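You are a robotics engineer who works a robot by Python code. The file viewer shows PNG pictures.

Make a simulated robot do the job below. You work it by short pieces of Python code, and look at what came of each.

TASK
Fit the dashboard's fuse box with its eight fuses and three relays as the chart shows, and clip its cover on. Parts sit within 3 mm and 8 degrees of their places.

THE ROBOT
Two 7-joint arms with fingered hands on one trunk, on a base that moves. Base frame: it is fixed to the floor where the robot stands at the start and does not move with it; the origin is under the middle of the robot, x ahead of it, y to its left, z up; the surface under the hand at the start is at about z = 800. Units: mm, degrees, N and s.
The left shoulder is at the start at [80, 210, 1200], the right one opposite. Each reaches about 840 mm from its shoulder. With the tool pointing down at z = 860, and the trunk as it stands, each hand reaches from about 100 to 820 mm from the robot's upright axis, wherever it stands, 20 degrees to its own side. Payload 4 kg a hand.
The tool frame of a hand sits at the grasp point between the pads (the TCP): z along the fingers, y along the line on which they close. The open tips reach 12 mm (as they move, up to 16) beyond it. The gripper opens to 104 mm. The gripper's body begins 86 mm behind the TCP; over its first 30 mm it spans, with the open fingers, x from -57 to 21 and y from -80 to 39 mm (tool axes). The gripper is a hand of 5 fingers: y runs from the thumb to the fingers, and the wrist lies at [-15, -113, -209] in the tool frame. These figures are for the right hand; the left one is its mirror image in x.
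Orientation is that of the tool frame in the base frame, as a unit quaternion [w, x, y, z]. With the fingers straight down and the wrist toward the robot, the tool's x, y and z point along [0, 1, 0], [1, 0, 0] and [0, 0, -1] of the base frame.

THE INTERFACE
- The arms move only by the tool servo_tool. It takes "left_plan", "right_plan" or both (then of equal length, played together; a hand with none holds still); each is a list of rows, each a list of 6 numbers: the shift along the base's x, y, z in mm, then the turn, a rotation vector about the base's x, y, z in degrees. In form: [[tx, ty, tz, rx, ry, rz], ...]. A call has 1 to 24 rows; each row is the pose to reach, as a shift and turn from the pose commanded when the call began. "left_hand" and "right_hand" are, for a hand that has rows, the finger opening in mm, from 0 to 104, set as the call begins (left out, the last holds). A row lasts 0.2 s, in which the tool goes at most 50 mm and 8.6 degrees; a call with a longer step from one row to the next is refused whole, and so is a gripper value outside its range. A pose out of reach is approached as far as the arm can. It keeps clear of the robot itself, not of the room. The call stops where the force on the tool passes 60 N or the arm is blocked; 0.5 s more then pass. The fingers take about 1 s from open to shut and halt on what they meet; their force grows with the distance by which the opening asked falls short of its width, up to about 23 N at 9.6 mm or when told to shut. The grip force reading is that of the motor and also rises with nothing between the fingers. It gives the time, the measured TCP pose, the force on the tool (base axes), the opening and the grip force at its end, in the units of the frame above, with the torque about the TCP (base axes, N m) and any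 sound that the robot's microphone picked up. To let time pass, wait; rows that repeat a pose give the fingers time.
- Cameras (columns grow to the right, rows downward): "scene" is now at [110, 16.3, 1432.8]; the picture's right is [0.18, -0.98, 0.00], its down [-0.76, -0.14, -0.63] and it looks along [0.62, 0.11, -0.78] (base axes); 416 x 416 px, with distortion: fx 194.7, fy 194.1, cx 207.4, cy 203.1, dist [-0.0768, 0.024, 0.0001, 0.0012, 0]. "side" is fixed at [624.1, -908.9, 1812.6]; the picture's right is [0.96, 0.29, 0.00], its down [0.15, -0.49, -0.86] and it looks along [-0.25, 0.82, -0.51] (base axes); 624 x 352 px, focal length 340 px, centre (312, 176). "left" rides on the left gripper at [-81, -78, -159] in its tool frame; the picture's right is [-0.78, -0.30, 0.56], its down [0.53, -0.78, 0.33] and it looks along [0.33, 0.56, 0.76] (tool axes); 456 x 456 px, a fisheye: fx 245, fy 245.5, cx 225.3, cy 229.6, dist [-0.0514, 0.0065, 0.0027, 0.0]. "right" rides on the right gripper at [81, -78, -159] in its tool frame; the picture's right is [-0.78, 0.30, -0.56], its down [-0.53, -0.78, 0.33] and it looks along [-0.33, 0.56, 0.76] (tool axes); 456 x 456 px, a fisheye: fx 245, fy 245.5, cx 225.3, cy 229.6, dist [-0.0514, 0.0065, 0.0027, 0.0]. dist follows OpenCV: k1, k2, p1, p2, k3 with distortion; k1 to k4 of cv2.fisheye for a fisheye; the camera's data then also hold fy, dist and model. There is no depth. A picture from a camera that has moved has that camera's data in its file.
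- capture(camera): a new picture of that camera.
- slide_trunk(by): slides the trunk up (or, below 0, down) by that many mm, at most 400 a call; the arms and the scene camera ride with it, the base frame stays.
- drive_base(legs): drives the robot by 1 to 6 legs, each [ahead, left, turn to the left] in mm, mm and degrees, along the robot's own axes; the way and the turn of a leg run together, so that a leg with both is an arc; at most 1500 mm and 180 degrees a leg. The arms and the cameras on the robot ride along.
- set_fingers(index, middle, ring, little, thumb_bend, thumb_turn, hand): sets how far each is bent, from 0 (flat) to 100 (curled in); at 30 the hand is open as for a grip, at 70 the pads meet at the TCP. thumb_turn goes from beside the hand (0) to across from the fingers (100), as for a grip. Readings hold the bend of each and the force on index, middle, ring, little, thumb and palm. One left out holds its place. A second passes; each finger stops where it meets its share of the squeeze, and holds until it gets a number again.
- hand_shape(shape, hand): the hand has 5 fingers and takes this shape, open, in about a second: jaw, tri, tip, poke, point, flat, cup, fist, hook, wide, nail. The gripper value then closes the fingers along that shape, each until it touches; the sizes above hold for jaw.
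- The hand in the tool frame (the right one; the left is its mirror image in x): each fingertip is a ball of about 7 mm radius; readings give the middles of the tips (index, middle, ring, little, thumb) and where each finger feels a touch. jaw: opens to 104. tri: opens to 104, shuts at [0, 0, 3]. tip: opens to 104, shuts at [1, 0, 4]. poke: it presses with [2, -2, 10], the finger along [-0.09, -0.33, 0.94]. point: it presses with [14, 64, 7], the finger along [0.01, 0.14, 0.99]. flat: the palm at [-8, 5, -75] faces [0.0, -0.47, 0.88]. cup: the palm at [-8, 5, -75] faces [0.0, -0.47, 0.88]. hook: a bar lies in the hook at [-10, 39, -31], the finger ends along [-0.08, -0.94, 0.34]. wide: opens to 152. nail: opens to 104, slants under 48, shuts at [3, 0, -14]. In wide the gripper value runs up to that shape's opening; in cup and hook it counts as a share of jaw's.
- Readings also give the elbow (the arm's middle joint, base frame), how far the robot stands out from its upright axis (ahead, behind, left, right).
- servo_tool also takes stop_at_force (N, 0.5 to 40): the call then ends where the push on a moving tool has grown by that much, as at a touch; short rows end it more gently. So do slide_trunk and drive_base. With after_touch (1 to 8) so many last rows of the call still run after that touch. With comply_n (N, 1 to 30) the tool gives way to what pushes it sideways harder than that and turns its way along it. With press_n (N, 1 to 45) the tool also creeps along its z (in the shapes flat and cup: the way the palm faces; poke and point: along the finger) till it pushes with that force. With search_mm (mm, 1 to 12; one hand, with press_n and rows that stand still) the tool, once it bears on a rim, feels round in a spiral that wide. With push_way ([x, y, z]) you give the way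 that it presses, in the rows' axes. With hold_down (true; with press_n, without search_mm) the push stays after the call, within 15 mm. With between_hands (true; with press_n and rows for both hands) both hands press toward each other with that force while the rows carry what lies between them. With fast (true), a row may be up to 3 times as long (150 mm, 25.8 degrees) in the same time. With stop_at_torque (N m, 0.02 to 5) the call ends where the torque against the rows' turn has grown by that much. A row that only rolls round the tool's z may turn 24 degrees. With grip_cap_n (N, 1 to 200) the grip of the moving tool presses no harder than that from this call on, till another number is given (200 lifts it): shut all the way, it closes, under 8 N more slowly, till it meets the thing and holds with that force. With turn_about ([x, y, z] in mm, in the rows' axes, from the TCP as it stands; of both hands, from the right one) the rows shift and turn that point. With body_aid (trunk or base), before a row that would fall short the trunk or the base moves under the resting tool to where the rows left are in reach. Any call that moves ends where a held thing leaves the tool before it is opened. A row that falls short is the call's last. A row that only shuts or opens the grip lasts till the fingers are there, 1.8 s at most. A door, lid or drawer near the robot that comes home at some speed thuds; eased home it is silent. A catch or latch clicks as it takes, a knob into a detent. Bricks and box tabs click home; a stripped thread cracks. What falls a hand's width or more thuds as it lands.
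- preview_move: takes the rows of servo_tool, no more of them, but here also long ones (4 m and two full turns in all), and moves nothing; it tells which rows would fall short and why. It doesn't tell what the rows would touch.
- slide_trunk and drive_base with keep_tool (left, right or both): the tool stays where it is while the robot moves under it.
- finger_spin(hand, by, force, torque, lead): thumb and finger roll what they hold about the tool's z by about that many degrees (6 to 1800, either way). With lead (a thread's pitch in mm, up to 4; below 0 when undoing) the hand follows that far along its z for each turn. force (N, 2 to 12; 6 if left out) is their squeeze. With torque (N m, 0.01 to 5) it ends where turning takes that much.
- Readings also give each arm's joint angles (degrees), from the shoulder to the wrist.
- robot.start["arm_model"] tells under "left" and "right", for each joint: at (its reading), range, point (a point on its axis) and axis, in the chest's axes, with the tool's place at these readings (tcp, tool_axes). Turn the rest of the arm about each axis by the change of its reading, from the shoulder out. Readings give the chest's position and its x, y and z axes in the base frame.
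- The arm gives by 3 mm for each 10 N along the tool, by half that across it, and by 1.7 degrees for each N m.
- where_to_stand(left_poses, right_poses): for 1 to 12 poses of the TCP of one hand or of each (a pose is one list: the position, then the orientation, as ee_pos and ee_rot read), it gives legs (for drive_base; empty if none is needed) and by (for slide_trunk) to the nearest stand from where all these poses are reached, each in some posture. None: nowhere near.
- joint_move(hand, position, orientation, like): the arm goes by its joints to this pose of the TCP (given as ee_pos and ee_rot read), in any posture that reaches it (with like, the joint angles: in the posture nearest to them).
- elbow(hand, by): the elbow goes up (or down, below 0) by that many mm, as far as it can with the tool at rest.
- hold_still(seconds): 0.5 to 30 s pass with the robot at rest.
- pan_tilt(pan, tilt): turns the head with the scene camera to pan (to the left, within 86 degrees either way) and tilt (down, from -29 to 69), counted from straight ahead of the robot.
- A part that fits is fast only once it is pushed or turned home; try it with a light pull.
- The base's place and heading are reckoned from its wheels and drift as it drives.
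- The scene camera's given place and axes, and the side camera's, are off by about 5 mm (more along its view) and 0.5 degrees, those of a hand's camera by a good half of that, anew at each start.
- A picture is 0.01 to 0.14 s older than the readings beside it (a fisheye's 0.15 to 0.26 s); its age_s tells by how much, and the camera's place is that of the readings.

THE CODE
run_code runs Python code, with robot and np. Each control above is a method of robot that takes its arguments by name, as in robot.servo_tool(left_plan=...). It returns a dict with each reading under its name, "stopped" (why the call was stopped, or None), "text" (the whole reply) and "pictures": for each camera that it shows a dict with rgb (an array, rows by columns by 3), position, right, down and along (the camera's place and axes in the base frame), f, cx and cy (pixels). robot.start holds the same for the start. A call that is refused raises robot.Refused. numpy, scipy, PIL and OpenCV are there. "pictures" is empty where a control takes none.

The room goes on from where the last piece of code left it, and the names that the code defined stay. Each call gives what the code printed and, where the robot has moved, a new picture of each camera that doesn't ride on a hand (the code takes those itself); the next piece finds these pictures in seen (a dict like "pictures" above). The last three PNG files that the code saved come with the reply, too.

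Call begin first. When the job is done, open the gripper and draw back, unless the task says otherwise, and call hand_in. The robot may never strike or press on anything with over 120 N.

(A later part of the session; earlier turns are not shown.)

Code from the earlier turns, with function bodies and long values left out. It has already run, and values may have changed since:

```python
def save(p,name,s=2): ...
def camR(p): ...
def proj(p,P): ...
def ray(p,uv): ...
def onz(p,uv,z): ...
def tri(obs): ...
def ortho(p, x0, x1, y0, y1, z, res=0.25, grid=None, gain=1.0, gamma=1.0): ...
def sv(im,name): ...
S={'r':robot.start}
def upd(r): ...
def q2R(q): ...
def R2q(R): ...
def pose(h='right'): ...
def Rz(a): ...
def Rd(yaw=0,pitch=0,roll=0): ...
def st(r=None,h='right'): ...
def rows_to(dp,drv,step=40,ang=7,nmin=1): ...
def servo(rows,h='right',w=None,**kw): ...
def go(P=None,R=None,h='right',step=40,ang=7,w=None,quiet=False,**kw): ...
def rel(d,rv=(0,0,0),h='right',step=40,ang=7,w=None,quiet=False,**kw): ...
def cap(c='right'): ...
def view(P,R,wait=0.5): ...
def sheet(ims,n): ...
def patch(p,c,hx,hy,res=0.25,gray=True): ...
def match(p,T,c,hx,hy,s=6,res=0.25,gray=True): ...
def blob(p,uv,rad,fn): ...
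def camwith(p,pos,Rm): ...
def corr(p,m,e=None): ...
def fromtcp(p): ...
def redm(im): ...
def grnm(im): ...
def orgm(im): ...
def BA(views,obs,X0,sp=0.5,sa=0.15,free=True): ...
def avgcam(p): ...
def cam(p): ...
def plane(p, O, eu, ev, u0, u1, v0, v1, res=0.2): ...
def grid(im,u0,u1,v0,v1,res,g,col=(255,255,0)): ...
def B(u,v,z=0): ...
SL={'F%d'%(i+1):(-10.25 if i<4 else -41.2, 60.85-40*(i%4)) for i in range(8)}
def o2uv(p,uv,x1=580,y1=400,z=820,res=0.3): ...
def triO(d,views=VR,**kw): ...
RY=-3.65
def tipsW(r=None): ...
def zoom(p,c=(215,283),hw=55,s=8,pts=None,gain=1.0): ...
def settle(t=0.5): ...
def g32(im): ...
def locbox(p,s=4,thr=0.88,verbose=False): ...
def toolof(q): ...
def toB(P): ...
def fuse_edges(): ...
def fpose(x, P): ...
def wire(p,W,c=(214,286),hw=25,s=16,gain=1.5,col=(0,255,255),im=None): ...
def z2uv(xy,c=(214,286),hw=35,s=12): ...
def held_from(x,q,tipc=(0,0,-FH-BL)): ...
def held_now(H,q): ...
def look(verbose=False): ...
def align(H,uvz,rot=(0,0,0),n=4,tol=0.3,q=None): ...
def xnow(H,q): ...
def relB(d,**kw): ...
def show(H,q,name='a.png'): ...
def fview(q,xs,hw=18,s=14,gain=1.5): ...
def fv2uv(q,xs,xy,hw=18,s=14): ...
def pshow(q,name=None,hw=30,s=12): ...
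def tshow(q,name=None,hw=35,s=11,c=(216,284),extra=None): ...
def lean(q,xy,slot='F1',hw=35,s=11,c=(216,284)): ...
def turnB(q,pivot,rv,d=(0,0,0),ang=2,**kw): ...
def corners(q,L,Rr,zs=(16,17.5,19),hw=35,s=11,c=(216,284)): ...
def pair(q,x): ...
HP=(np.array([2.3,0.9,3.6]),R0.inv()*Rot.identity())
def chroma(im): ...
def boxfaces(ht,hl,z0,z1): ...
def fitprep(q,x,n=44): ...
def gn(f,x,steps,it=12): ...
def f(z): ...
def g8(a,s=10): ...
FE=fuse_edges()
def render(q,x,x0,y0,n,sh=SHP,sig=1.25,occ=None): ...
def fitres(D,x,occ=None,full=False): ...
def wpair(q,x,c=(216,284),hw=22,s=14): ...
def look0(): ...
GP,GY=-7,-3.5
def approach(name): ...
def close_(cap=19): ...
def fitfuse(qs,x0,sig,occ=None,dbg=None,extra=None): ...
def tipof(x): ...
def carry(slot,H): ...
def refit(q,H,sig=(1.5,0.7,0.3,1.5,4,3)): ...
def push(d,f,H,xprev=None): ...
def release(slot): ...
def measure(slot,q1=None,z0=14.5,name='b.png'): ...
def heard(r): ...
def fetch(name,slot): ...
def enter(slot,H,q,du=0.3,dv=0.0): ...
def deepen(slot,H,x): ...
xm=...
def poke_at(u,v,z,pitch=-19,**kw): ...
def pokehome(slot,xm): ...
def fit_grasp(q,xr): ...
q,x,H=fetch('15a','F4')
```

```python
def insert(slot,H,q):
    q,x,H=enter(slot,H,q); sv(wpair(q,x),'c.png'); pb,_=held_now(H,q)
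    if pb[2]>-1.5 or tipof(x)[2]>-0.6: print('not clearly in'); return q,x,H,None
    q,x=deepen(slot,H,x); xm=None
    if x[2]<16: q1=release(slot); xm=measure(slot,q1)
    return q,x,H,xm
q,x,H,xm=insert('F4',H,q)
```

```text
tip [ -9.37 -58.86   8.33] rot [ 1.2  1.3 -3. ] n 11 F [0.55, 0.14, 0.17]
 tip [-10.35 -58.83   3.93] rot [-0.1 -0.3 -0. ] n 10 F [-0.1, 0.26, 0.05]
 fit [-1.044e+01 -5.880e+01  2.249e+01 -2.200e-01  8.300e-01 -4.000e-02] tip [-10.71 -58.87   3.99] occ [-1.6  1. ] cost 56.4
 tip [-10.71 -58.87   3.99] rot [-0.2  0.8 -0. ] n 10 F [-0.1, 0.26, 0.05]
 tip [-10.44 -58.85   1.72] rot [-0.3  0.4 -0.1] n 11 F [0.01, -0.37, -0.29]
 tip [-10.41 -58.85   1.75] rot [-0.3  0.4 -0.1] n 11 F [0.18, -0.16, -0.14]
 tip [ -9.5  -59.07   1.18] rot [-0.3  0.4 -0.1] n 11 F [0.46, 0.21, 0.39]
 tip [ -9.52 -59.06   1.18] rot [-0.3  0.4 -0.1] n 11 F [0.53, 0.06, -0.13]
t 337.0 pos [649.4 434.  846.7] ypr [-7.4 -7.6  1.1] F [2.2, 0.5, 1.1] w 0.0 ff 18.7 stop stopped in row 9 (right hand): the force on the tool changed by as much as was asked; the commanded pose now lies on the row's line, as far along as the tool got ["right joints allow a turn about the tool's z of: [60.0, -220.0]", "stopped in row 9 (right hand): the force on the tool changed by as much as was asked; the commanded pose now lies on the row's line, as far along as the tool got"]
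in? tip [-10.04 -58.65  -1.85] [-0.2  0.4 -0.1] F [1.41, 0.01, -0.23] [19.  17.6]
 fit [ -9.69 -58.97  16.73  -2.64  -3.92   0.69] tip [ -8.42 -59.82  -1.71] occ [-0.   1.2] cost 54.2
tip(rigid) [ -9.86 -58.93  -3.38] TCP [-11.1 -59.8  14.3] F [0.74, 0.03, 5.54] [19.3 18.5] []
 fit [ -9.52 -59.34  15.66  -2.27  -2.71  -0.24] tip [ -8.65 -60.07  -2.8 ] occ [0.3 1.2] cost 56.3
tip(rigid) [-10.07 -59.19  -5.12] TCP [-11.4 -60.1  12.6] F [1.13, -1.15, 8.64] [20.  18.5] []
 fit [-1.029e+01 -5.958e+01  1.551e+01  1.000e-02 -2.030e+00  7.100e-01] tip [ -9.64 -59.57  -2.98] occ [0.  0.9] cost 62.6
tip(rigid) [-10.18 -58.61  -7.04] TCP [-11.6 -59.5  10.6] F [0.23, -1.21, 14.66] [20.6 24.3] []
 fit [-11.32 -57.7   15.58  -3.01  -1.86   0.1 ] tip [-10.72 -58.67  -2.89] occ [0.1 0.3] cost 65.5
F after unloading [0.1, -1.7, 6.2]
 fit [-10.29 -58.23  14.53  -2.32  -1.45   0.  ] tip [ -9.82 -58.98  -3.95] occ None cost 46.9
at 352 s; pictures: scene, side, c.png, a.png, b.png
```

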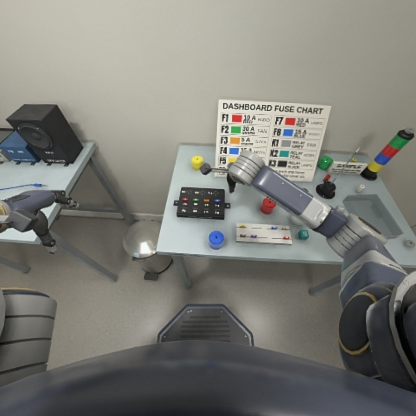

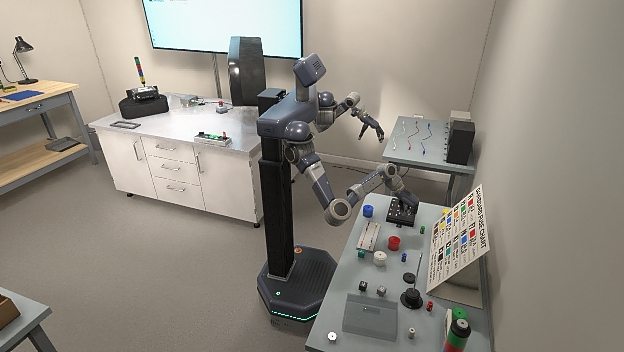

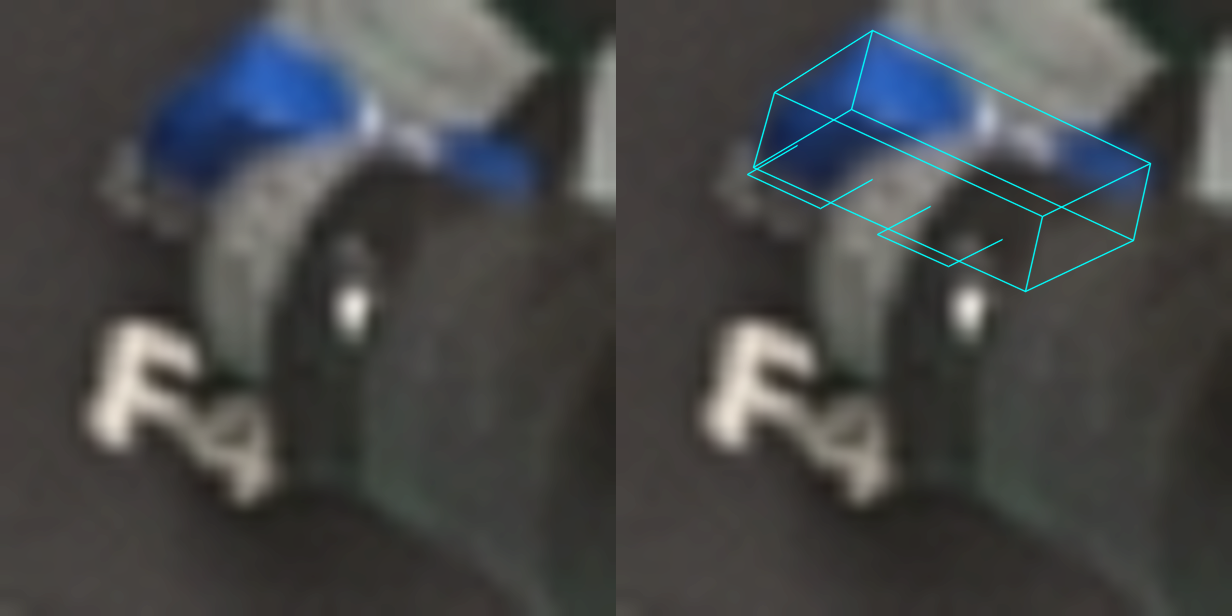

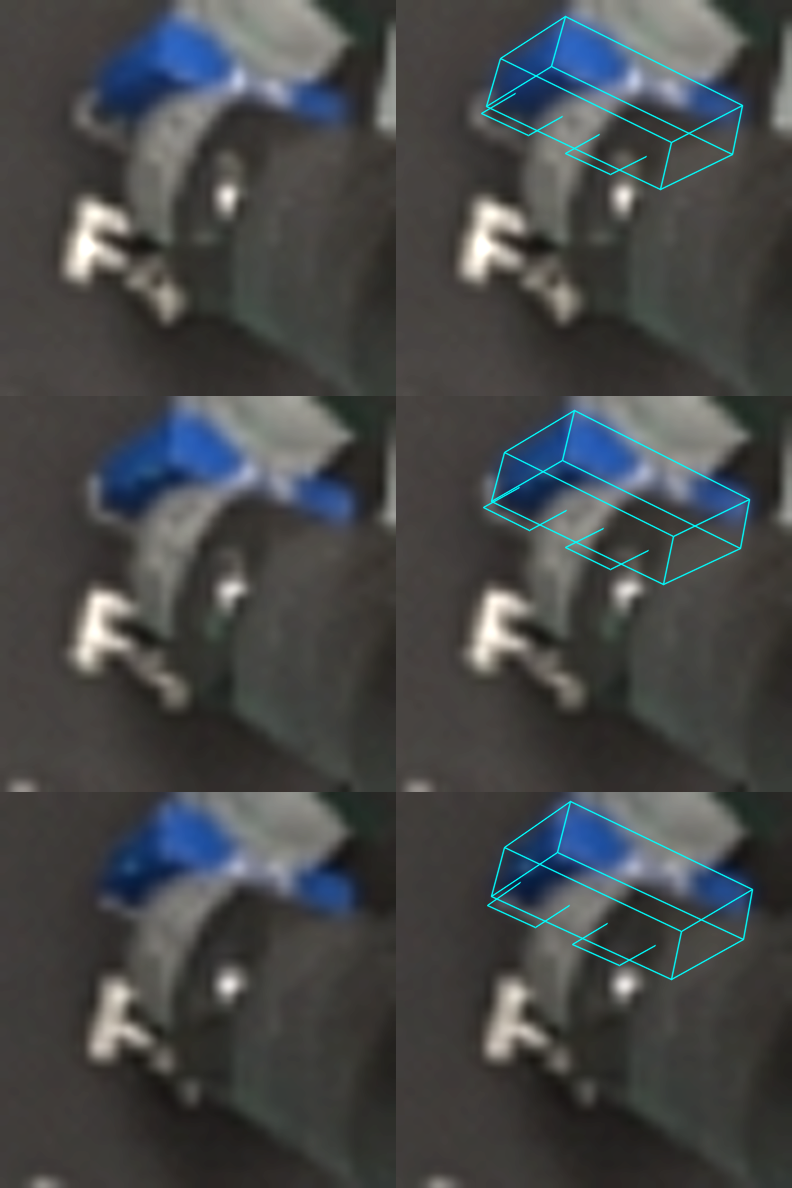

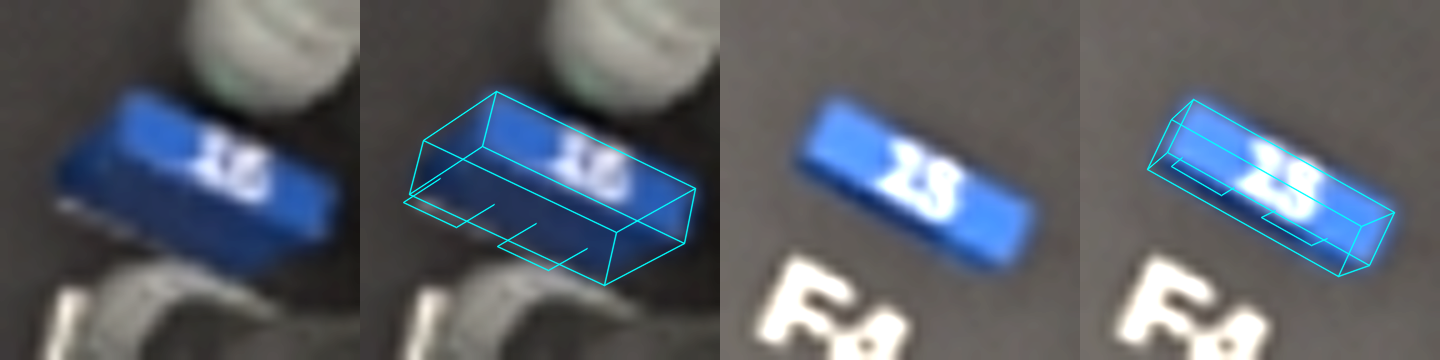

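```python
print(S['r']['right_elbow'],S['r']['right_joint angles'],S['r']['chest position'])
print(pokehome('F4',xm))
print(S['r']['right_elbow'],S['r']['right_joint angles'],S['r']['chest position'])
```

```text
[410.5, 129.1, 1019.1] [31.0, 55.1, -78.0, 93.4, 23.5, -81.7, 58.1] [135.2, 482.6, 1194.9]
 tip [  25.78 -102.28   47.38] rot [ 0.1 -0.2 -0.1] n 10 F [-0.23, 0.03, 0.37]
 tip [-11.53 -57.4   31.86] rot [  4.1 -18.9   0. ] n 11 F [0.2, -0.12, -0.37]
 tip [-11.53 -57.4   31.86] rot [  4.1 -18.9   0. ] n 11 F [0.2, -0.12, -0.37]
 tip [ -8.73 -59.33  20.88] rot [  4.1 -18.9   0. ] n 11 F [0.13, -0.13, 0.06]
 tip [ -8.92 -59.88  21.74] rot [  4.1 -18.9   0. ] n 11 F [0.2, -0.2, -0.27]
 tip [-10.17 -58.9   22.38] rot [  4.  -18.9   0. ] n 11 F [0.36, -0.28, 0.22]
t 363.4 pos [648.4 432.5 852.8] ypr [ -4.5 -18.8   4.3] F [-1.0, -0.6, 1.8] w 0.1 ff 0.1 stop stopped in row 9 (right hand): the force on the tool changed by as much as was asked; the commanded pose now lies on the row's line, as far along as the tool got ["right joints allow a turn about the tool's z of: [170.0, -360.0]", "stopped in row 9 (right hand): the force on the tool changed by as much as was asked; the commanded pose now lies on the row's line, as far along as the tool got"]
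ball [ -9.8  -58.65  18.43] F [-0.69, 0.83, 2.03] 2.2 [1.7, 1.2, 2.3]
ball [-10.24 -59.08  17.01] F [0.67, -0.32, 8.78] 8.4 [2.0, 0.5, 3.0]
[]
ball [ -8.54 -59.32  15.1 ] F [0.69, -0.71, 9.51] 9.1 [1.5, -1.4, 1.8]
['heard: snap']
 fit [-10.09 -58.99  11.87  -0.81  -1.41   0.06] tip [ -9.63 -59.25  -6.63] occ None cost 38.4
True
[413.3, 131.7, 1018.0] [31.3, 54.7, -78.2, 93.4, 23.1, -81.3, 57.5] [133.2, 481.0, 1194.9]
at 374 s; pictures: scene, side, a.png, b.png
```

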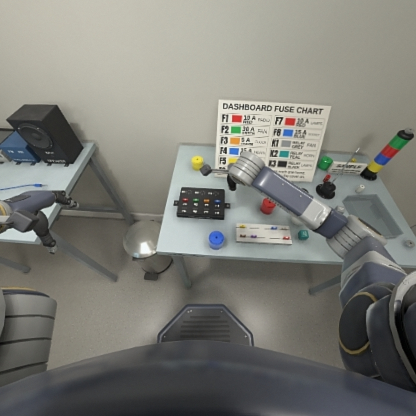

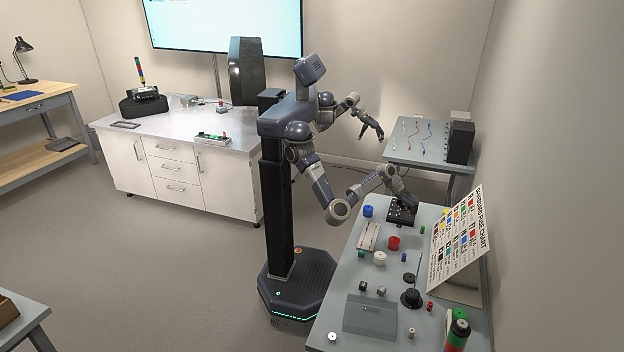

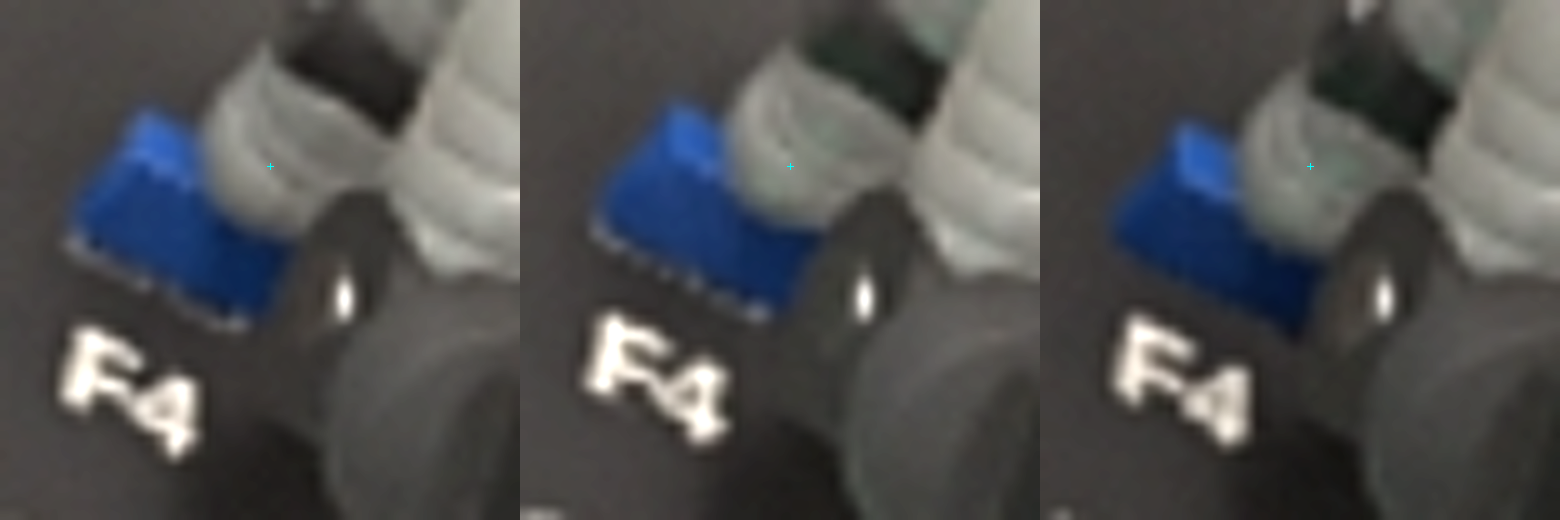

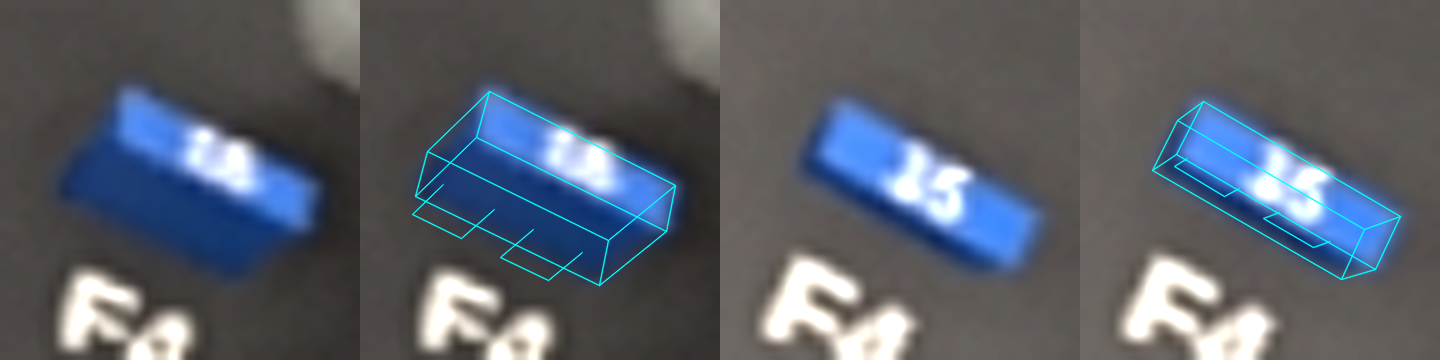

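```python
q,x,H=fetch('20','F5'); st(); print(S['r']['right_elbow'])
```

```text
fit [ -98.39 -149.81   -4.56    0.      0.      0.  ] tip [ -98.39 -149.81  -23.06] occ [-4.6 10.9] cost 91.3
  err [ -0.83  -0.6  -17.73] w 15.9
 fit [ -98.68 -151.05   -4.56    0.      0.      0.  ] tip [ -98.68 -151.05  -23.06] occ [-5. 11.] cost 50.5
  err [ 0.98 -1.35 -0.95] w 15.9
 fit [ -98.88 -151.35   -4.56    0.      0.      0.  ] tip [ -98.88 -151.35  -23.06] occ [-5. 11.] cost 42.4
  err [-0.52  0.3   0.38] w 18.6
closed w 1.6 ff 18.6 [19.  19.2] F [0.23, -0.13, 0.3] [[0.8, 7.1, 4.7], [-0.1, -5.9, 1.9]]
 fit [-9.806e+01 -1.504e+02 -2.000e+00 -9.000e-02  1.660e+00  6.840e+00] tip [ -98.59 -150.46  -20.49] occ [2.5 0.4] cost 110.5
 exp [-4.067e+01  6.047e+01  2.537e+01  1.000e-02 -1.600e-01 -4.000e-02]
 fit [-40.66  60.76  25.22   0.93  -2.91  -2.71] tip [-39.71  61.03   6.75] occ [-0.1 -0.1] cost 37.6
 H [ 1.21  1.04 17.77]
t 390.0 pos [624.6 556.7 855.4] ypr [-14.2  -9.    0.1] F [0.8, -0.6, 0.5] w 1.6 ff 19.2 stop None 
[437.2, 282.1, 995.5]
at 390 s; pictures: scene, side, a.png
```

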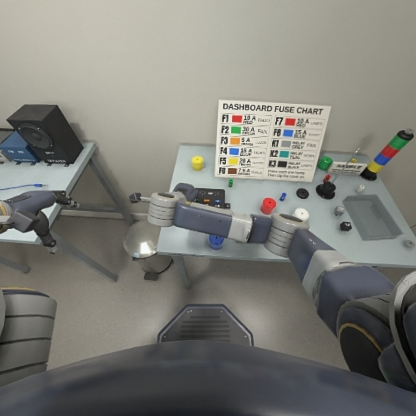

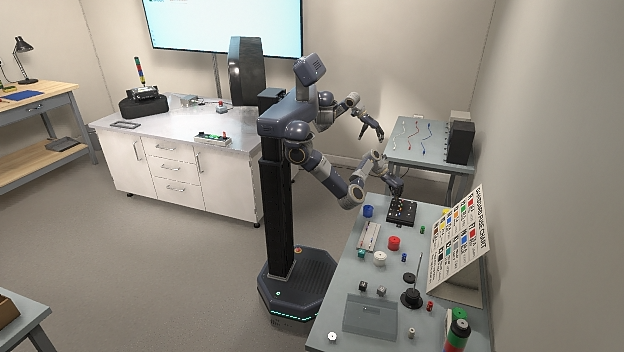

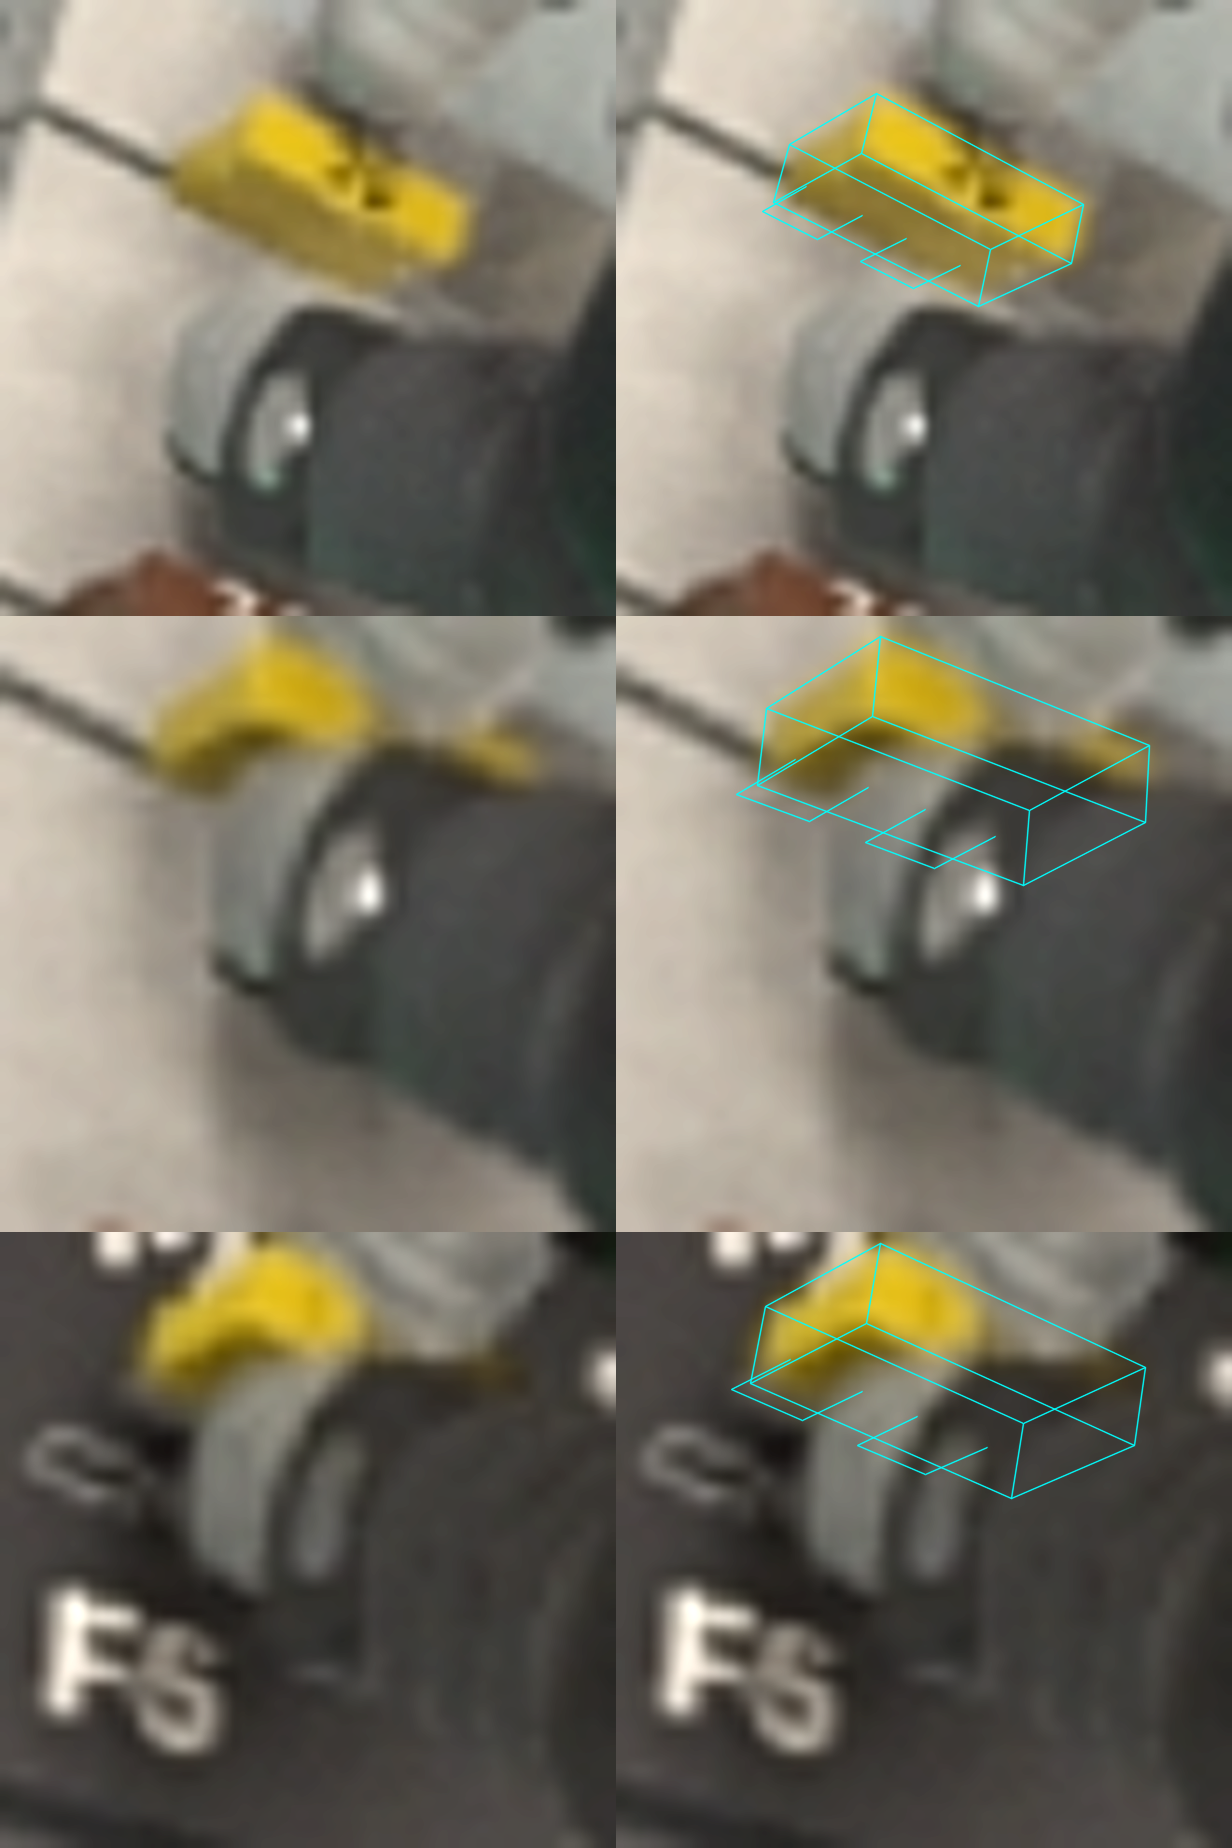

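```python
q,x,H,xm=insert('F5',H,q)
```

```text
tip [-39.71  61.03   6.75] rot [ 0.9 -2.9 -2.7] n 3 F [-0.24, -0.29, -0.1]
 tip [-40.98  60.9    4.54] rot [ 0.1 -0.1  0.1] n 4 F [-0.06, -0.14, 0.25]
 fit [-41.    60.86  23.05   0.19  -0.13   0.08] tip [-40.96  60.92   4.55] occ [ 0.9 -0. ] cost 40.1
 tip [-40.96  60.92   4.55] rot [ 0.2 -0.1  0.1] n 4 F [-0.06, -0.14, 0.25]
 tip [-41.31  60.73   0.66] rot [ 0.2 -0.1  0. ] n 2 F [-0.17, 0.04, 0.21]
 tip [-40.41  61.8    1.35] rot [ 0.2 -0.2  0. ] n 4 F [0.31, 0.34, 0.13]
 tip [-40.58  60.66   0.7 ] rot [ 0.2 -0.2  0. ] n 3 F [-0.37, -0.06, -0.4]
in? tip [-40.87  60.27  -2.42] [ 0.2 -0.2  0.1] F [0.76, 0.44, 2.38] [18.3 17.4]
 fit [-4.120e+01  5.993e+01  1.663e+01  1.000e-02 -1.900e+00  1.190e+00] tip [-40.59  59.94  -1.86] occ [2.4 0.1] cost 42.5
tip(rigid) [-40.48  60.75  -4.35] TCP [-43.6  60.2  13.2] F [-0.12, 0.07, 6.59] [18.6 18.3] []
 fit [-41.34  60.81  15.81  -1.36  -1.49   0.98] tip [-40.85  60.38  -2.67] occ [2.4 0.1] cost 50.9
tip(rigid) [-40.43  60.98  -6.31] TCP [-43.5  60.5  11.2] F [-0.72, -0.9, 10.82] [18.9 19.4] []
 fit [-41.12  61.11  13.83  -3.43  -0.94  -0.17] tip [-40.82  60.    -4.63] occ [ 2.2 -0.1] cost 63.6
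tip(rigid) [-40.73  61.64  -6.7 ] TCP [-43.9  61.1  10.8] F [-0.81, -0.88, 14.94] [20.1 26.2] []
 fit [-41.07  61.53  13.3   -3.55  -0.8    0.99] tip [-40.8   60.38  -5.16] occ [ 1.7 -0.5] cost 56.7
F after unloading [1.2, -0.1, 3.5]
 fit [-41.61  62.34  14.21  -5.98  -1.58   0.65] tip [-41.09  60.42  -4.18] occ None cost 39.5
at 411 s; pictures: scene, side, c.png, a.png, b.png
```

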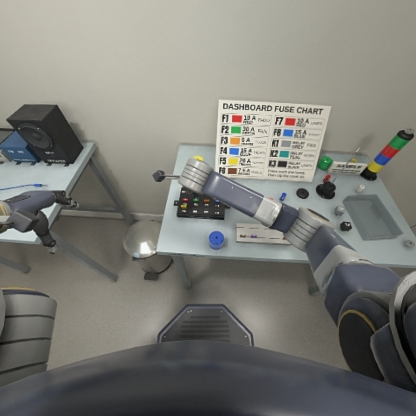

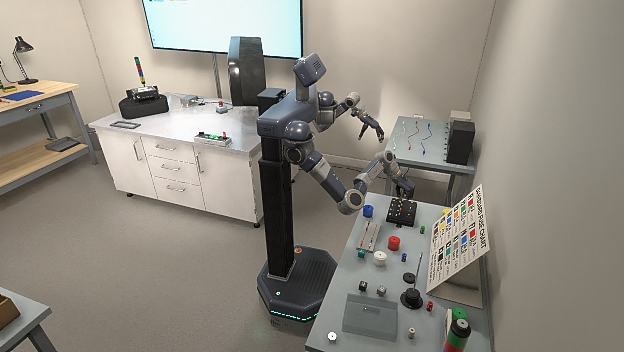

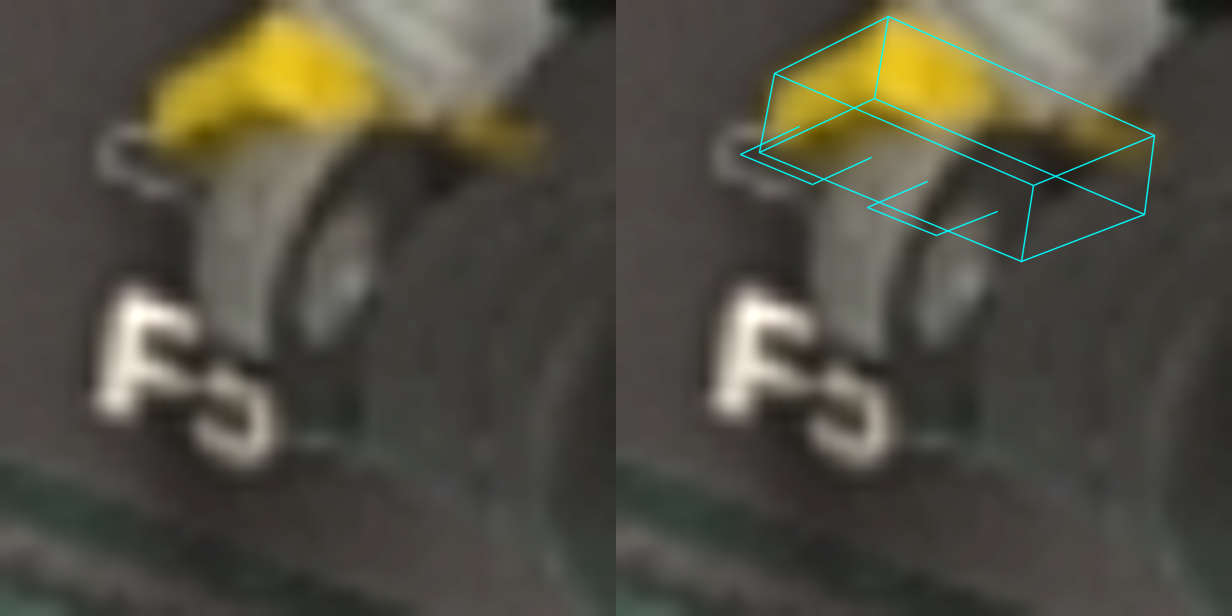

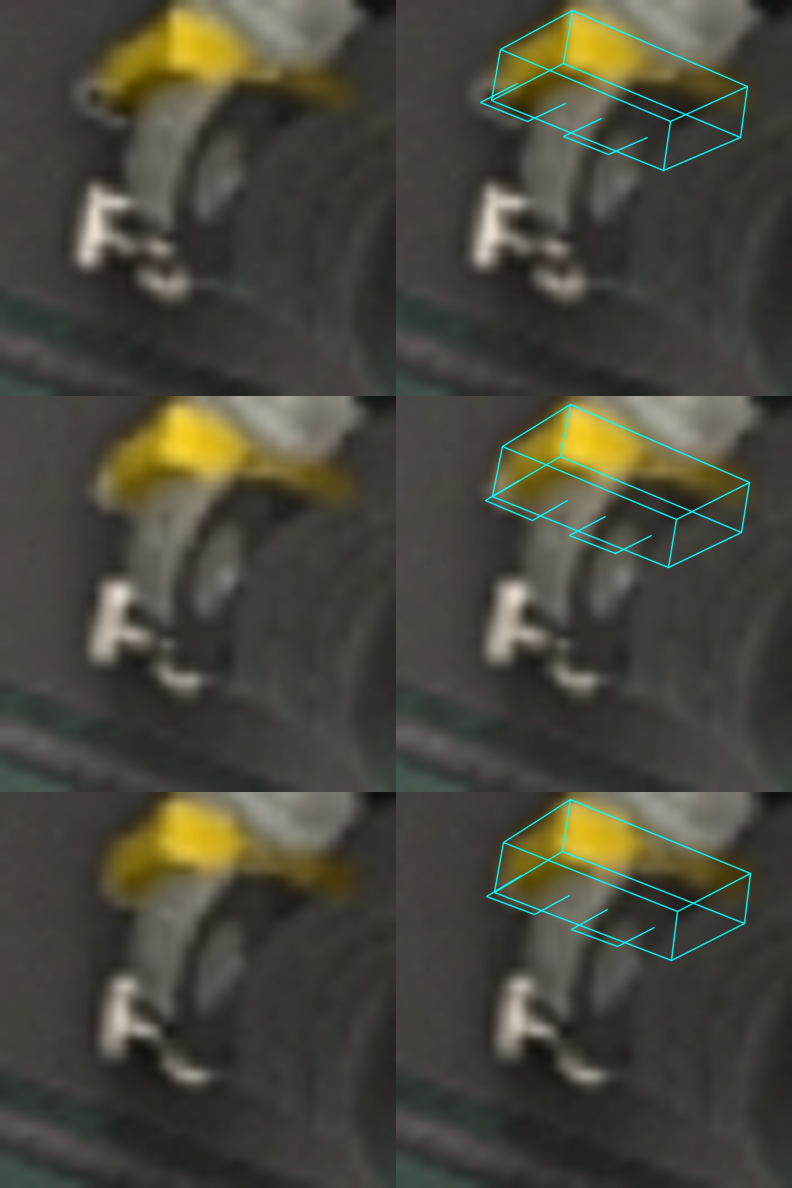

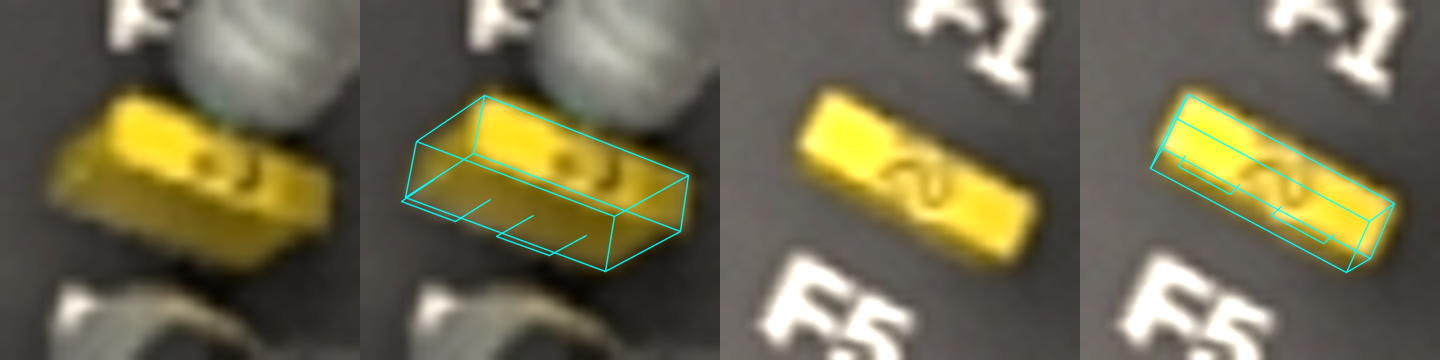

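```python
xm2=xm.copy(); xm2[1]=61.0; xm2[0]=-41.4
print(pokehome('F5',xm2))
```

```text
tip [-4.   18.23 45.6 ] rot [ 0.4 -0.3  0. ] n 9 F [-0.01, -0.07, 0.07]
 tip [-40.69  61.04  33.34] rot [  3.6 -18.8  -0. ] n 3 F [-0.14, 0.2, -0.51]
 tip [-40.69  61.04  33.34] rot [  3.6 -18.8  -0. ] n 3 F [-0.14, 0.2, -0.51]
 tip [-41.48  60.03  21.88] rot [  3.6 -18.8   0.1] n 3 F [0.27, -0.04, -0.16]
 tip [-41.46  60.05  21.88] rot [  3.6 -18.8   0.1] n 3 F [-0.4, -0.08, 0.02]
 tip [-40.11  61.56  20.97] rot [  3.6 -18.8   0. ] n 3 F [0.14, -0.24, 0.04]
 tip [-41.37  60.11  22.34] rot [  3.6 -18.8   0. ] n 3 F [-0.01, 0.35, 0.07]
ball [-41.57  60.6   18.45] F [-0.08, 0.53, 2.84] 3.0 [2.5, 1.8, 3.3]
ball [-40.51  60.88  16.67] F [-0.24, 0.54, 9.68] 9.0 [2.1, 1.3, 2.5]
[]
ball [-40.01  59.79  14.76] F [-0.59, -0.88, 10.55] 10.0 [1.9, -0.2, 2.6]
['heard: snap']
 fit [-41.38  60.85  11.72  -0.5   -1.12   0.28] tip [-41.02  60.69  -6.78] occ None cost 28.6
True
at 433 s; pictures: scene, side, a.png, b.png
```

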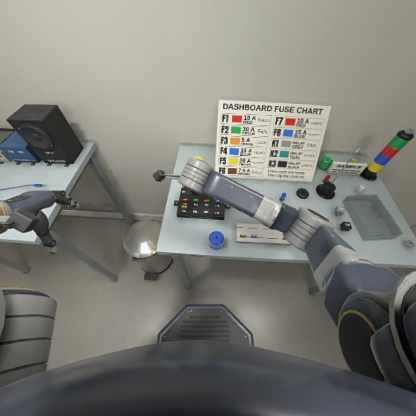

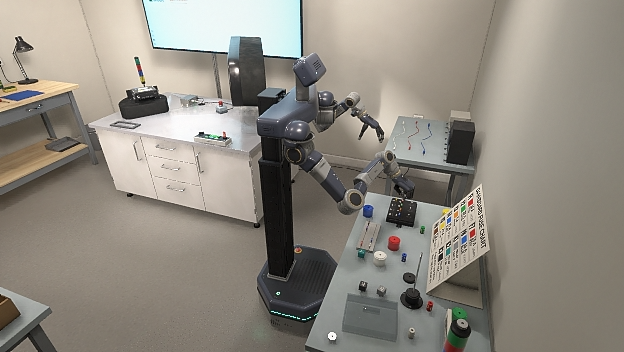

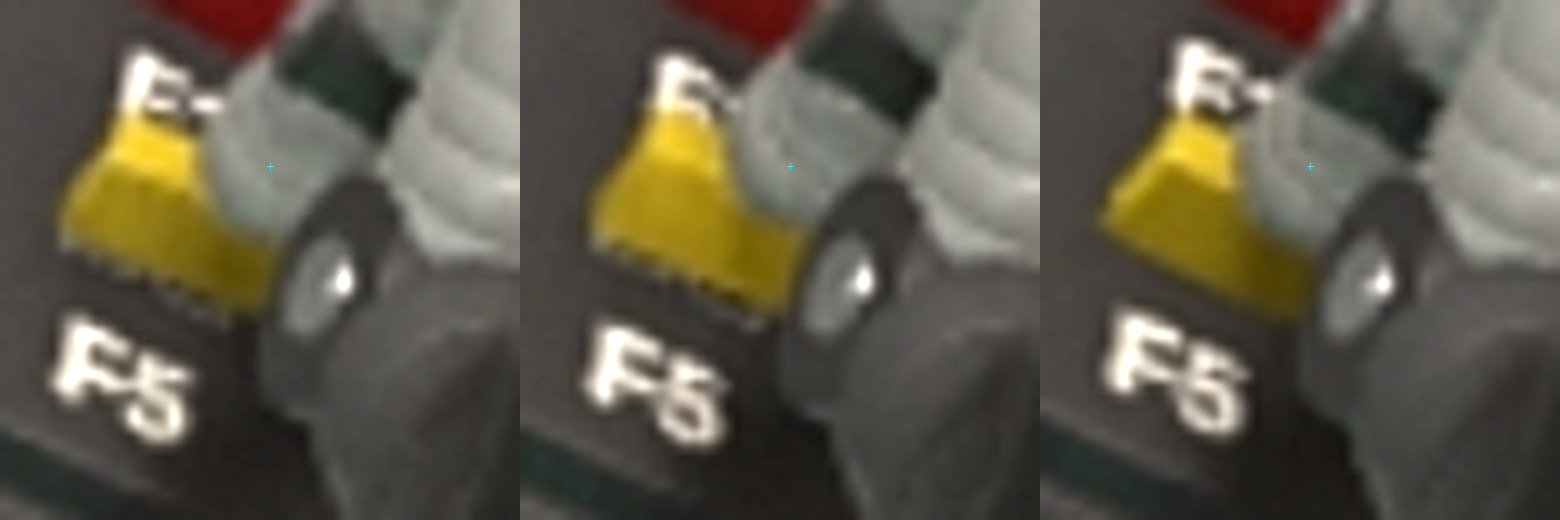

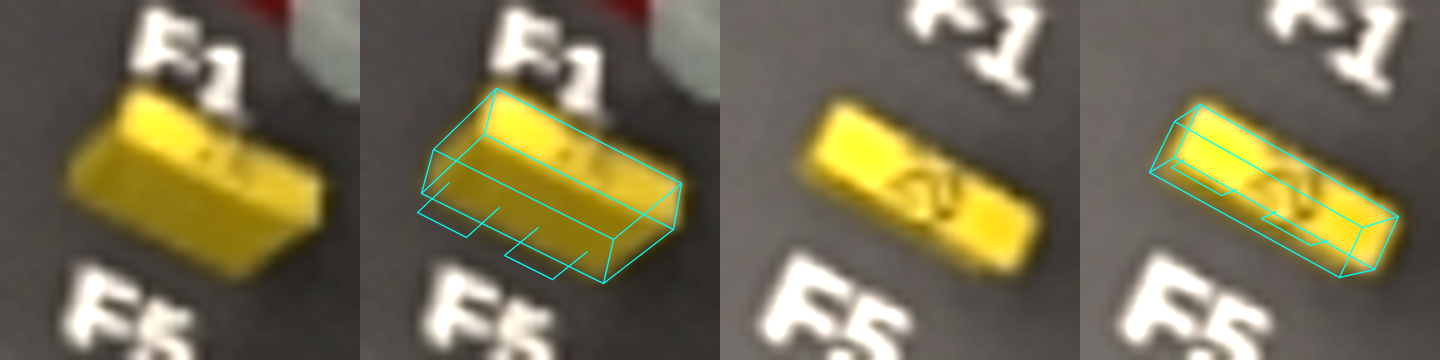

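```python
q,x,H=fetch('7.5','F6'); st(); print(S['r']['right_elbow'])
```

```text
fit [-134.77 -149.84   -4.56    0.      0.      0.  ] tip [-134.77 -149.84  -23.06] occ [-4.6  9.9] cost 620.4
  err [  0.22   0.69 -14.44] w 14.4
 fit [-134.56 -150.91   -4.56    0.      0.      0.  ] tip [-134.56 -150.91  -23.06] occ [-5. 11.] cost 412.9
  err [ 0.37 -0.59 -1.89] w 14.4
 fit [-135.8  -149.86   -4.56    0.      0.      0.  ] tip [-135.8  -149.86  -23.06] occ [-5. 11.] cost 329.0
  err [-1.3   0.46  1.53] w 14.4
 fit [-134.3  -151.12   -4.56    0.      0.      0.  ] tip [-134.3  -151.12  -23.06] occ [-5. 11.] cost 464.1
  err [ 1.07  0.18 -0.61] w 14.4
 fit [-134.46 -150.33   -4.56    0.      0.      0.  ] tip [-134.46 -150.33  -23.06] occ [-5. 11.] cost 385.7
  err [ 0.73 -0.77 -0.68] w 14.4
closed w 1.8 ff 18.9 [19.1 18.7] F [0.21, 0.13, -0.04] [[2.2, 6.6, 3.7], [-0.1, -7.2, 2.4]]
 fit [-135.15 -148.08   -1.72   -0.99   -0.82   16.38] tip [-134.84 -148.35  -20.21] occ [0.5 1.3] cost 1205.3
 exp [-39.53  21.73  26.34  -0.11   0.23  -0.08]
 fit [-38.75  21.31  26.38  -6.57   5.36   0.96] tip [-40.46  19.19   8.09] occ [5.3 2.2] cost 439.1
 H [-1.25  0.53 17.69]
t 451.1 pos [623.8 516.  856.3] ypr [-23.6  -5.7   0.8] F [0.4, 0.6, 0.3] w 1.8 ff 19.0 stop None 
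[422.3, 271.0, 980.6]
at 451 s; pictures: scene, side, a.png
```

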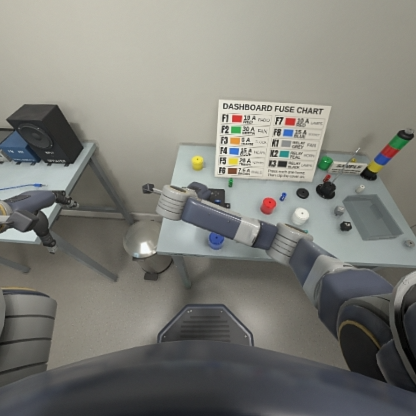

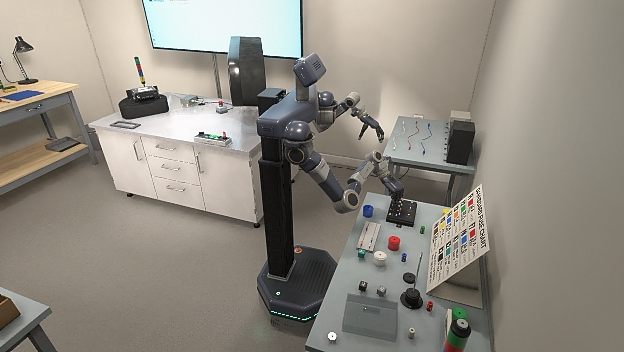

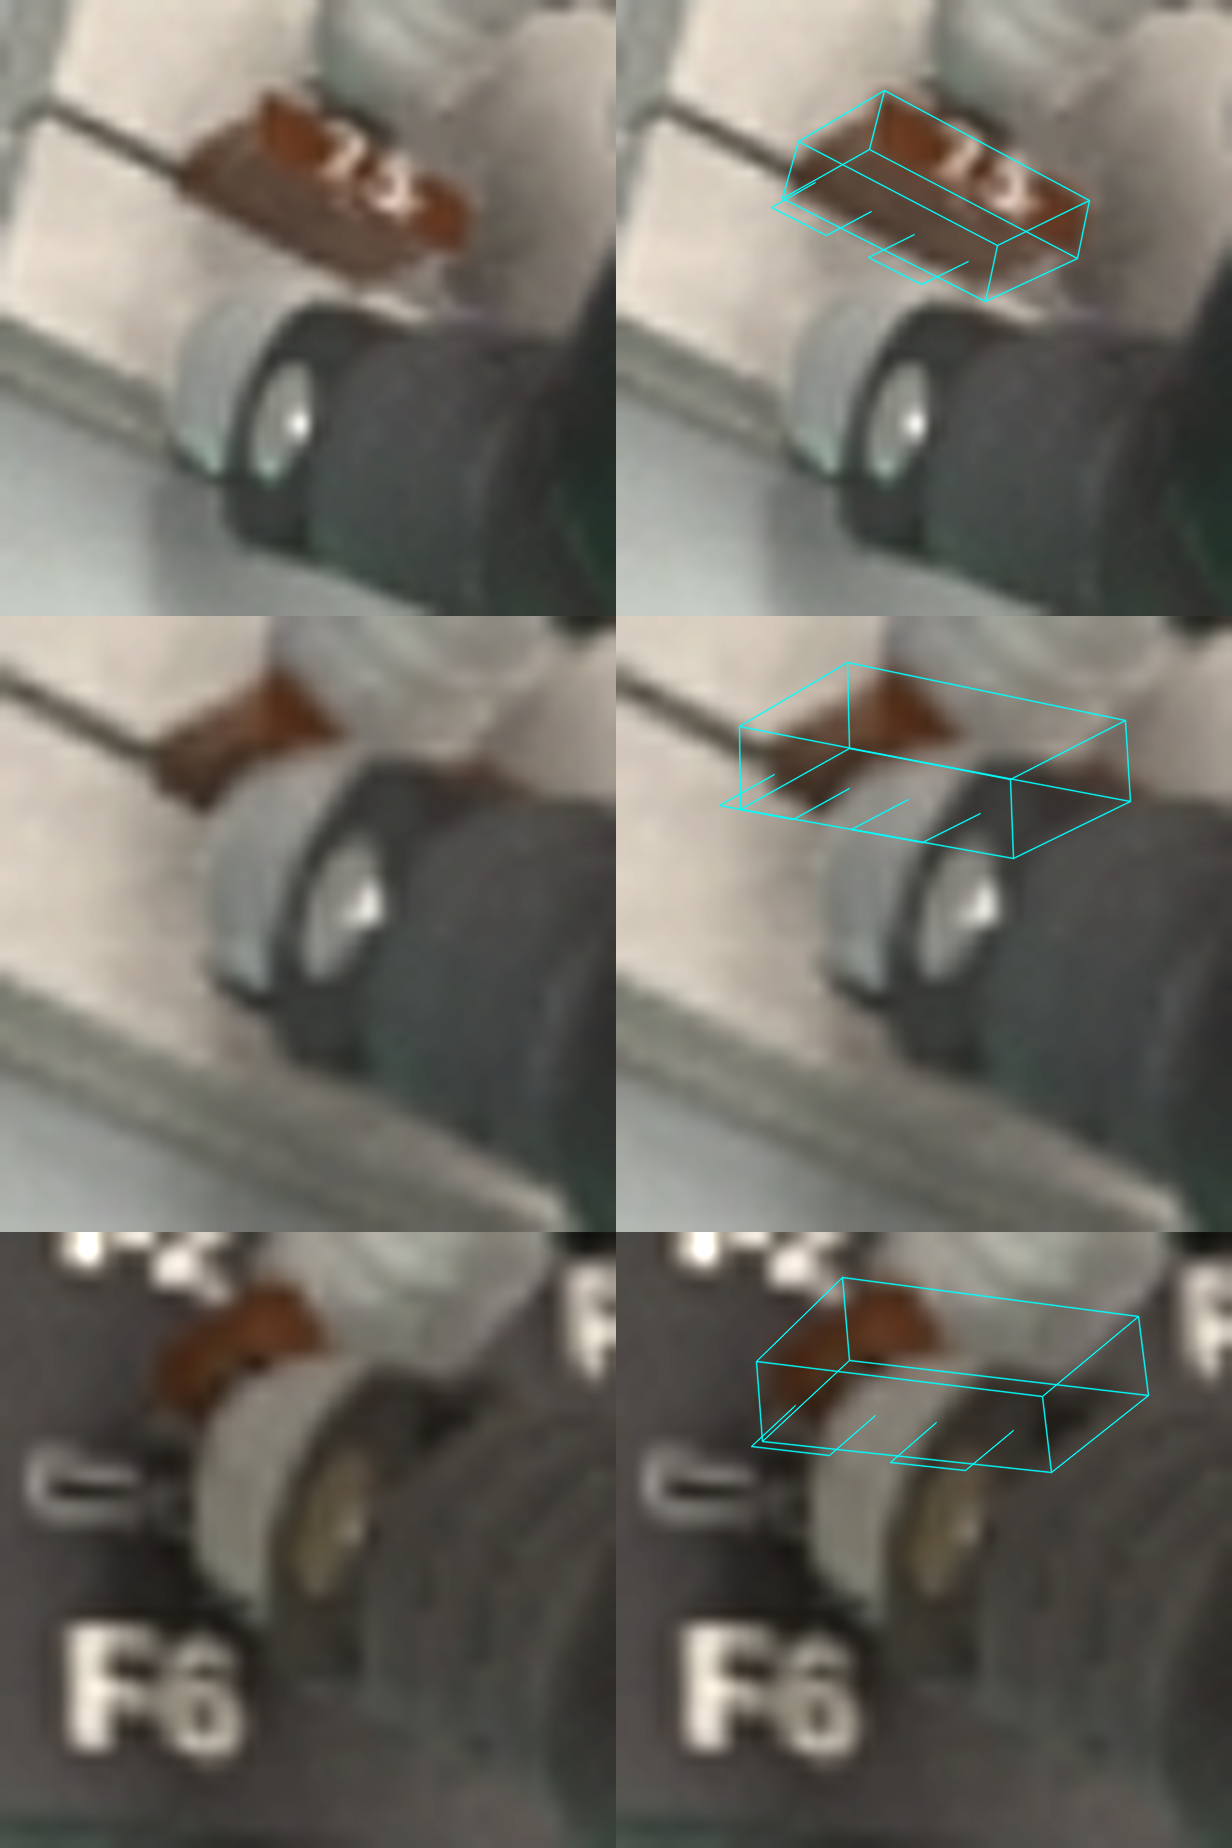

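```python
relB([0,0,30],step=10,quiet=True)
go([565,500,880],Rd(RY+GY,GP)); go([560,510,850],Rd(RY+GY,GP)); qk=look0()
T,Rt=toolof(qk)
xg=np.r_[toB(T)+[2.6,0,-0.3],0,0,2]
im=zoom(qk,(216,282),20,20,gain=1.2)
sv(np.hstack([im,wire(qk,fpose(xg,FE),(216,282),20,20,gain=1.2)]),'a.png')
```

```text
t 453.4 pos [564.9 500.5 878.6] ypr [-7.1 -7.   0.1] F [0.8, -0.7, -0.7] w 1.8 ff 18.8 stop None ["right joints allow a turn about the tool's z of: [20.0, -250.0]"]
t 454.1 pos [559.6 509.6 849.6] ypr [-7.1 -7.   0.1] F [0.5, -0.1, -0.3] w 1.8 ff 18.8 stop None ["right joints allow a turn about the tool's z of: [30.0, -250.0]"]
at 455 s; pictures: scene, side, a.png
```

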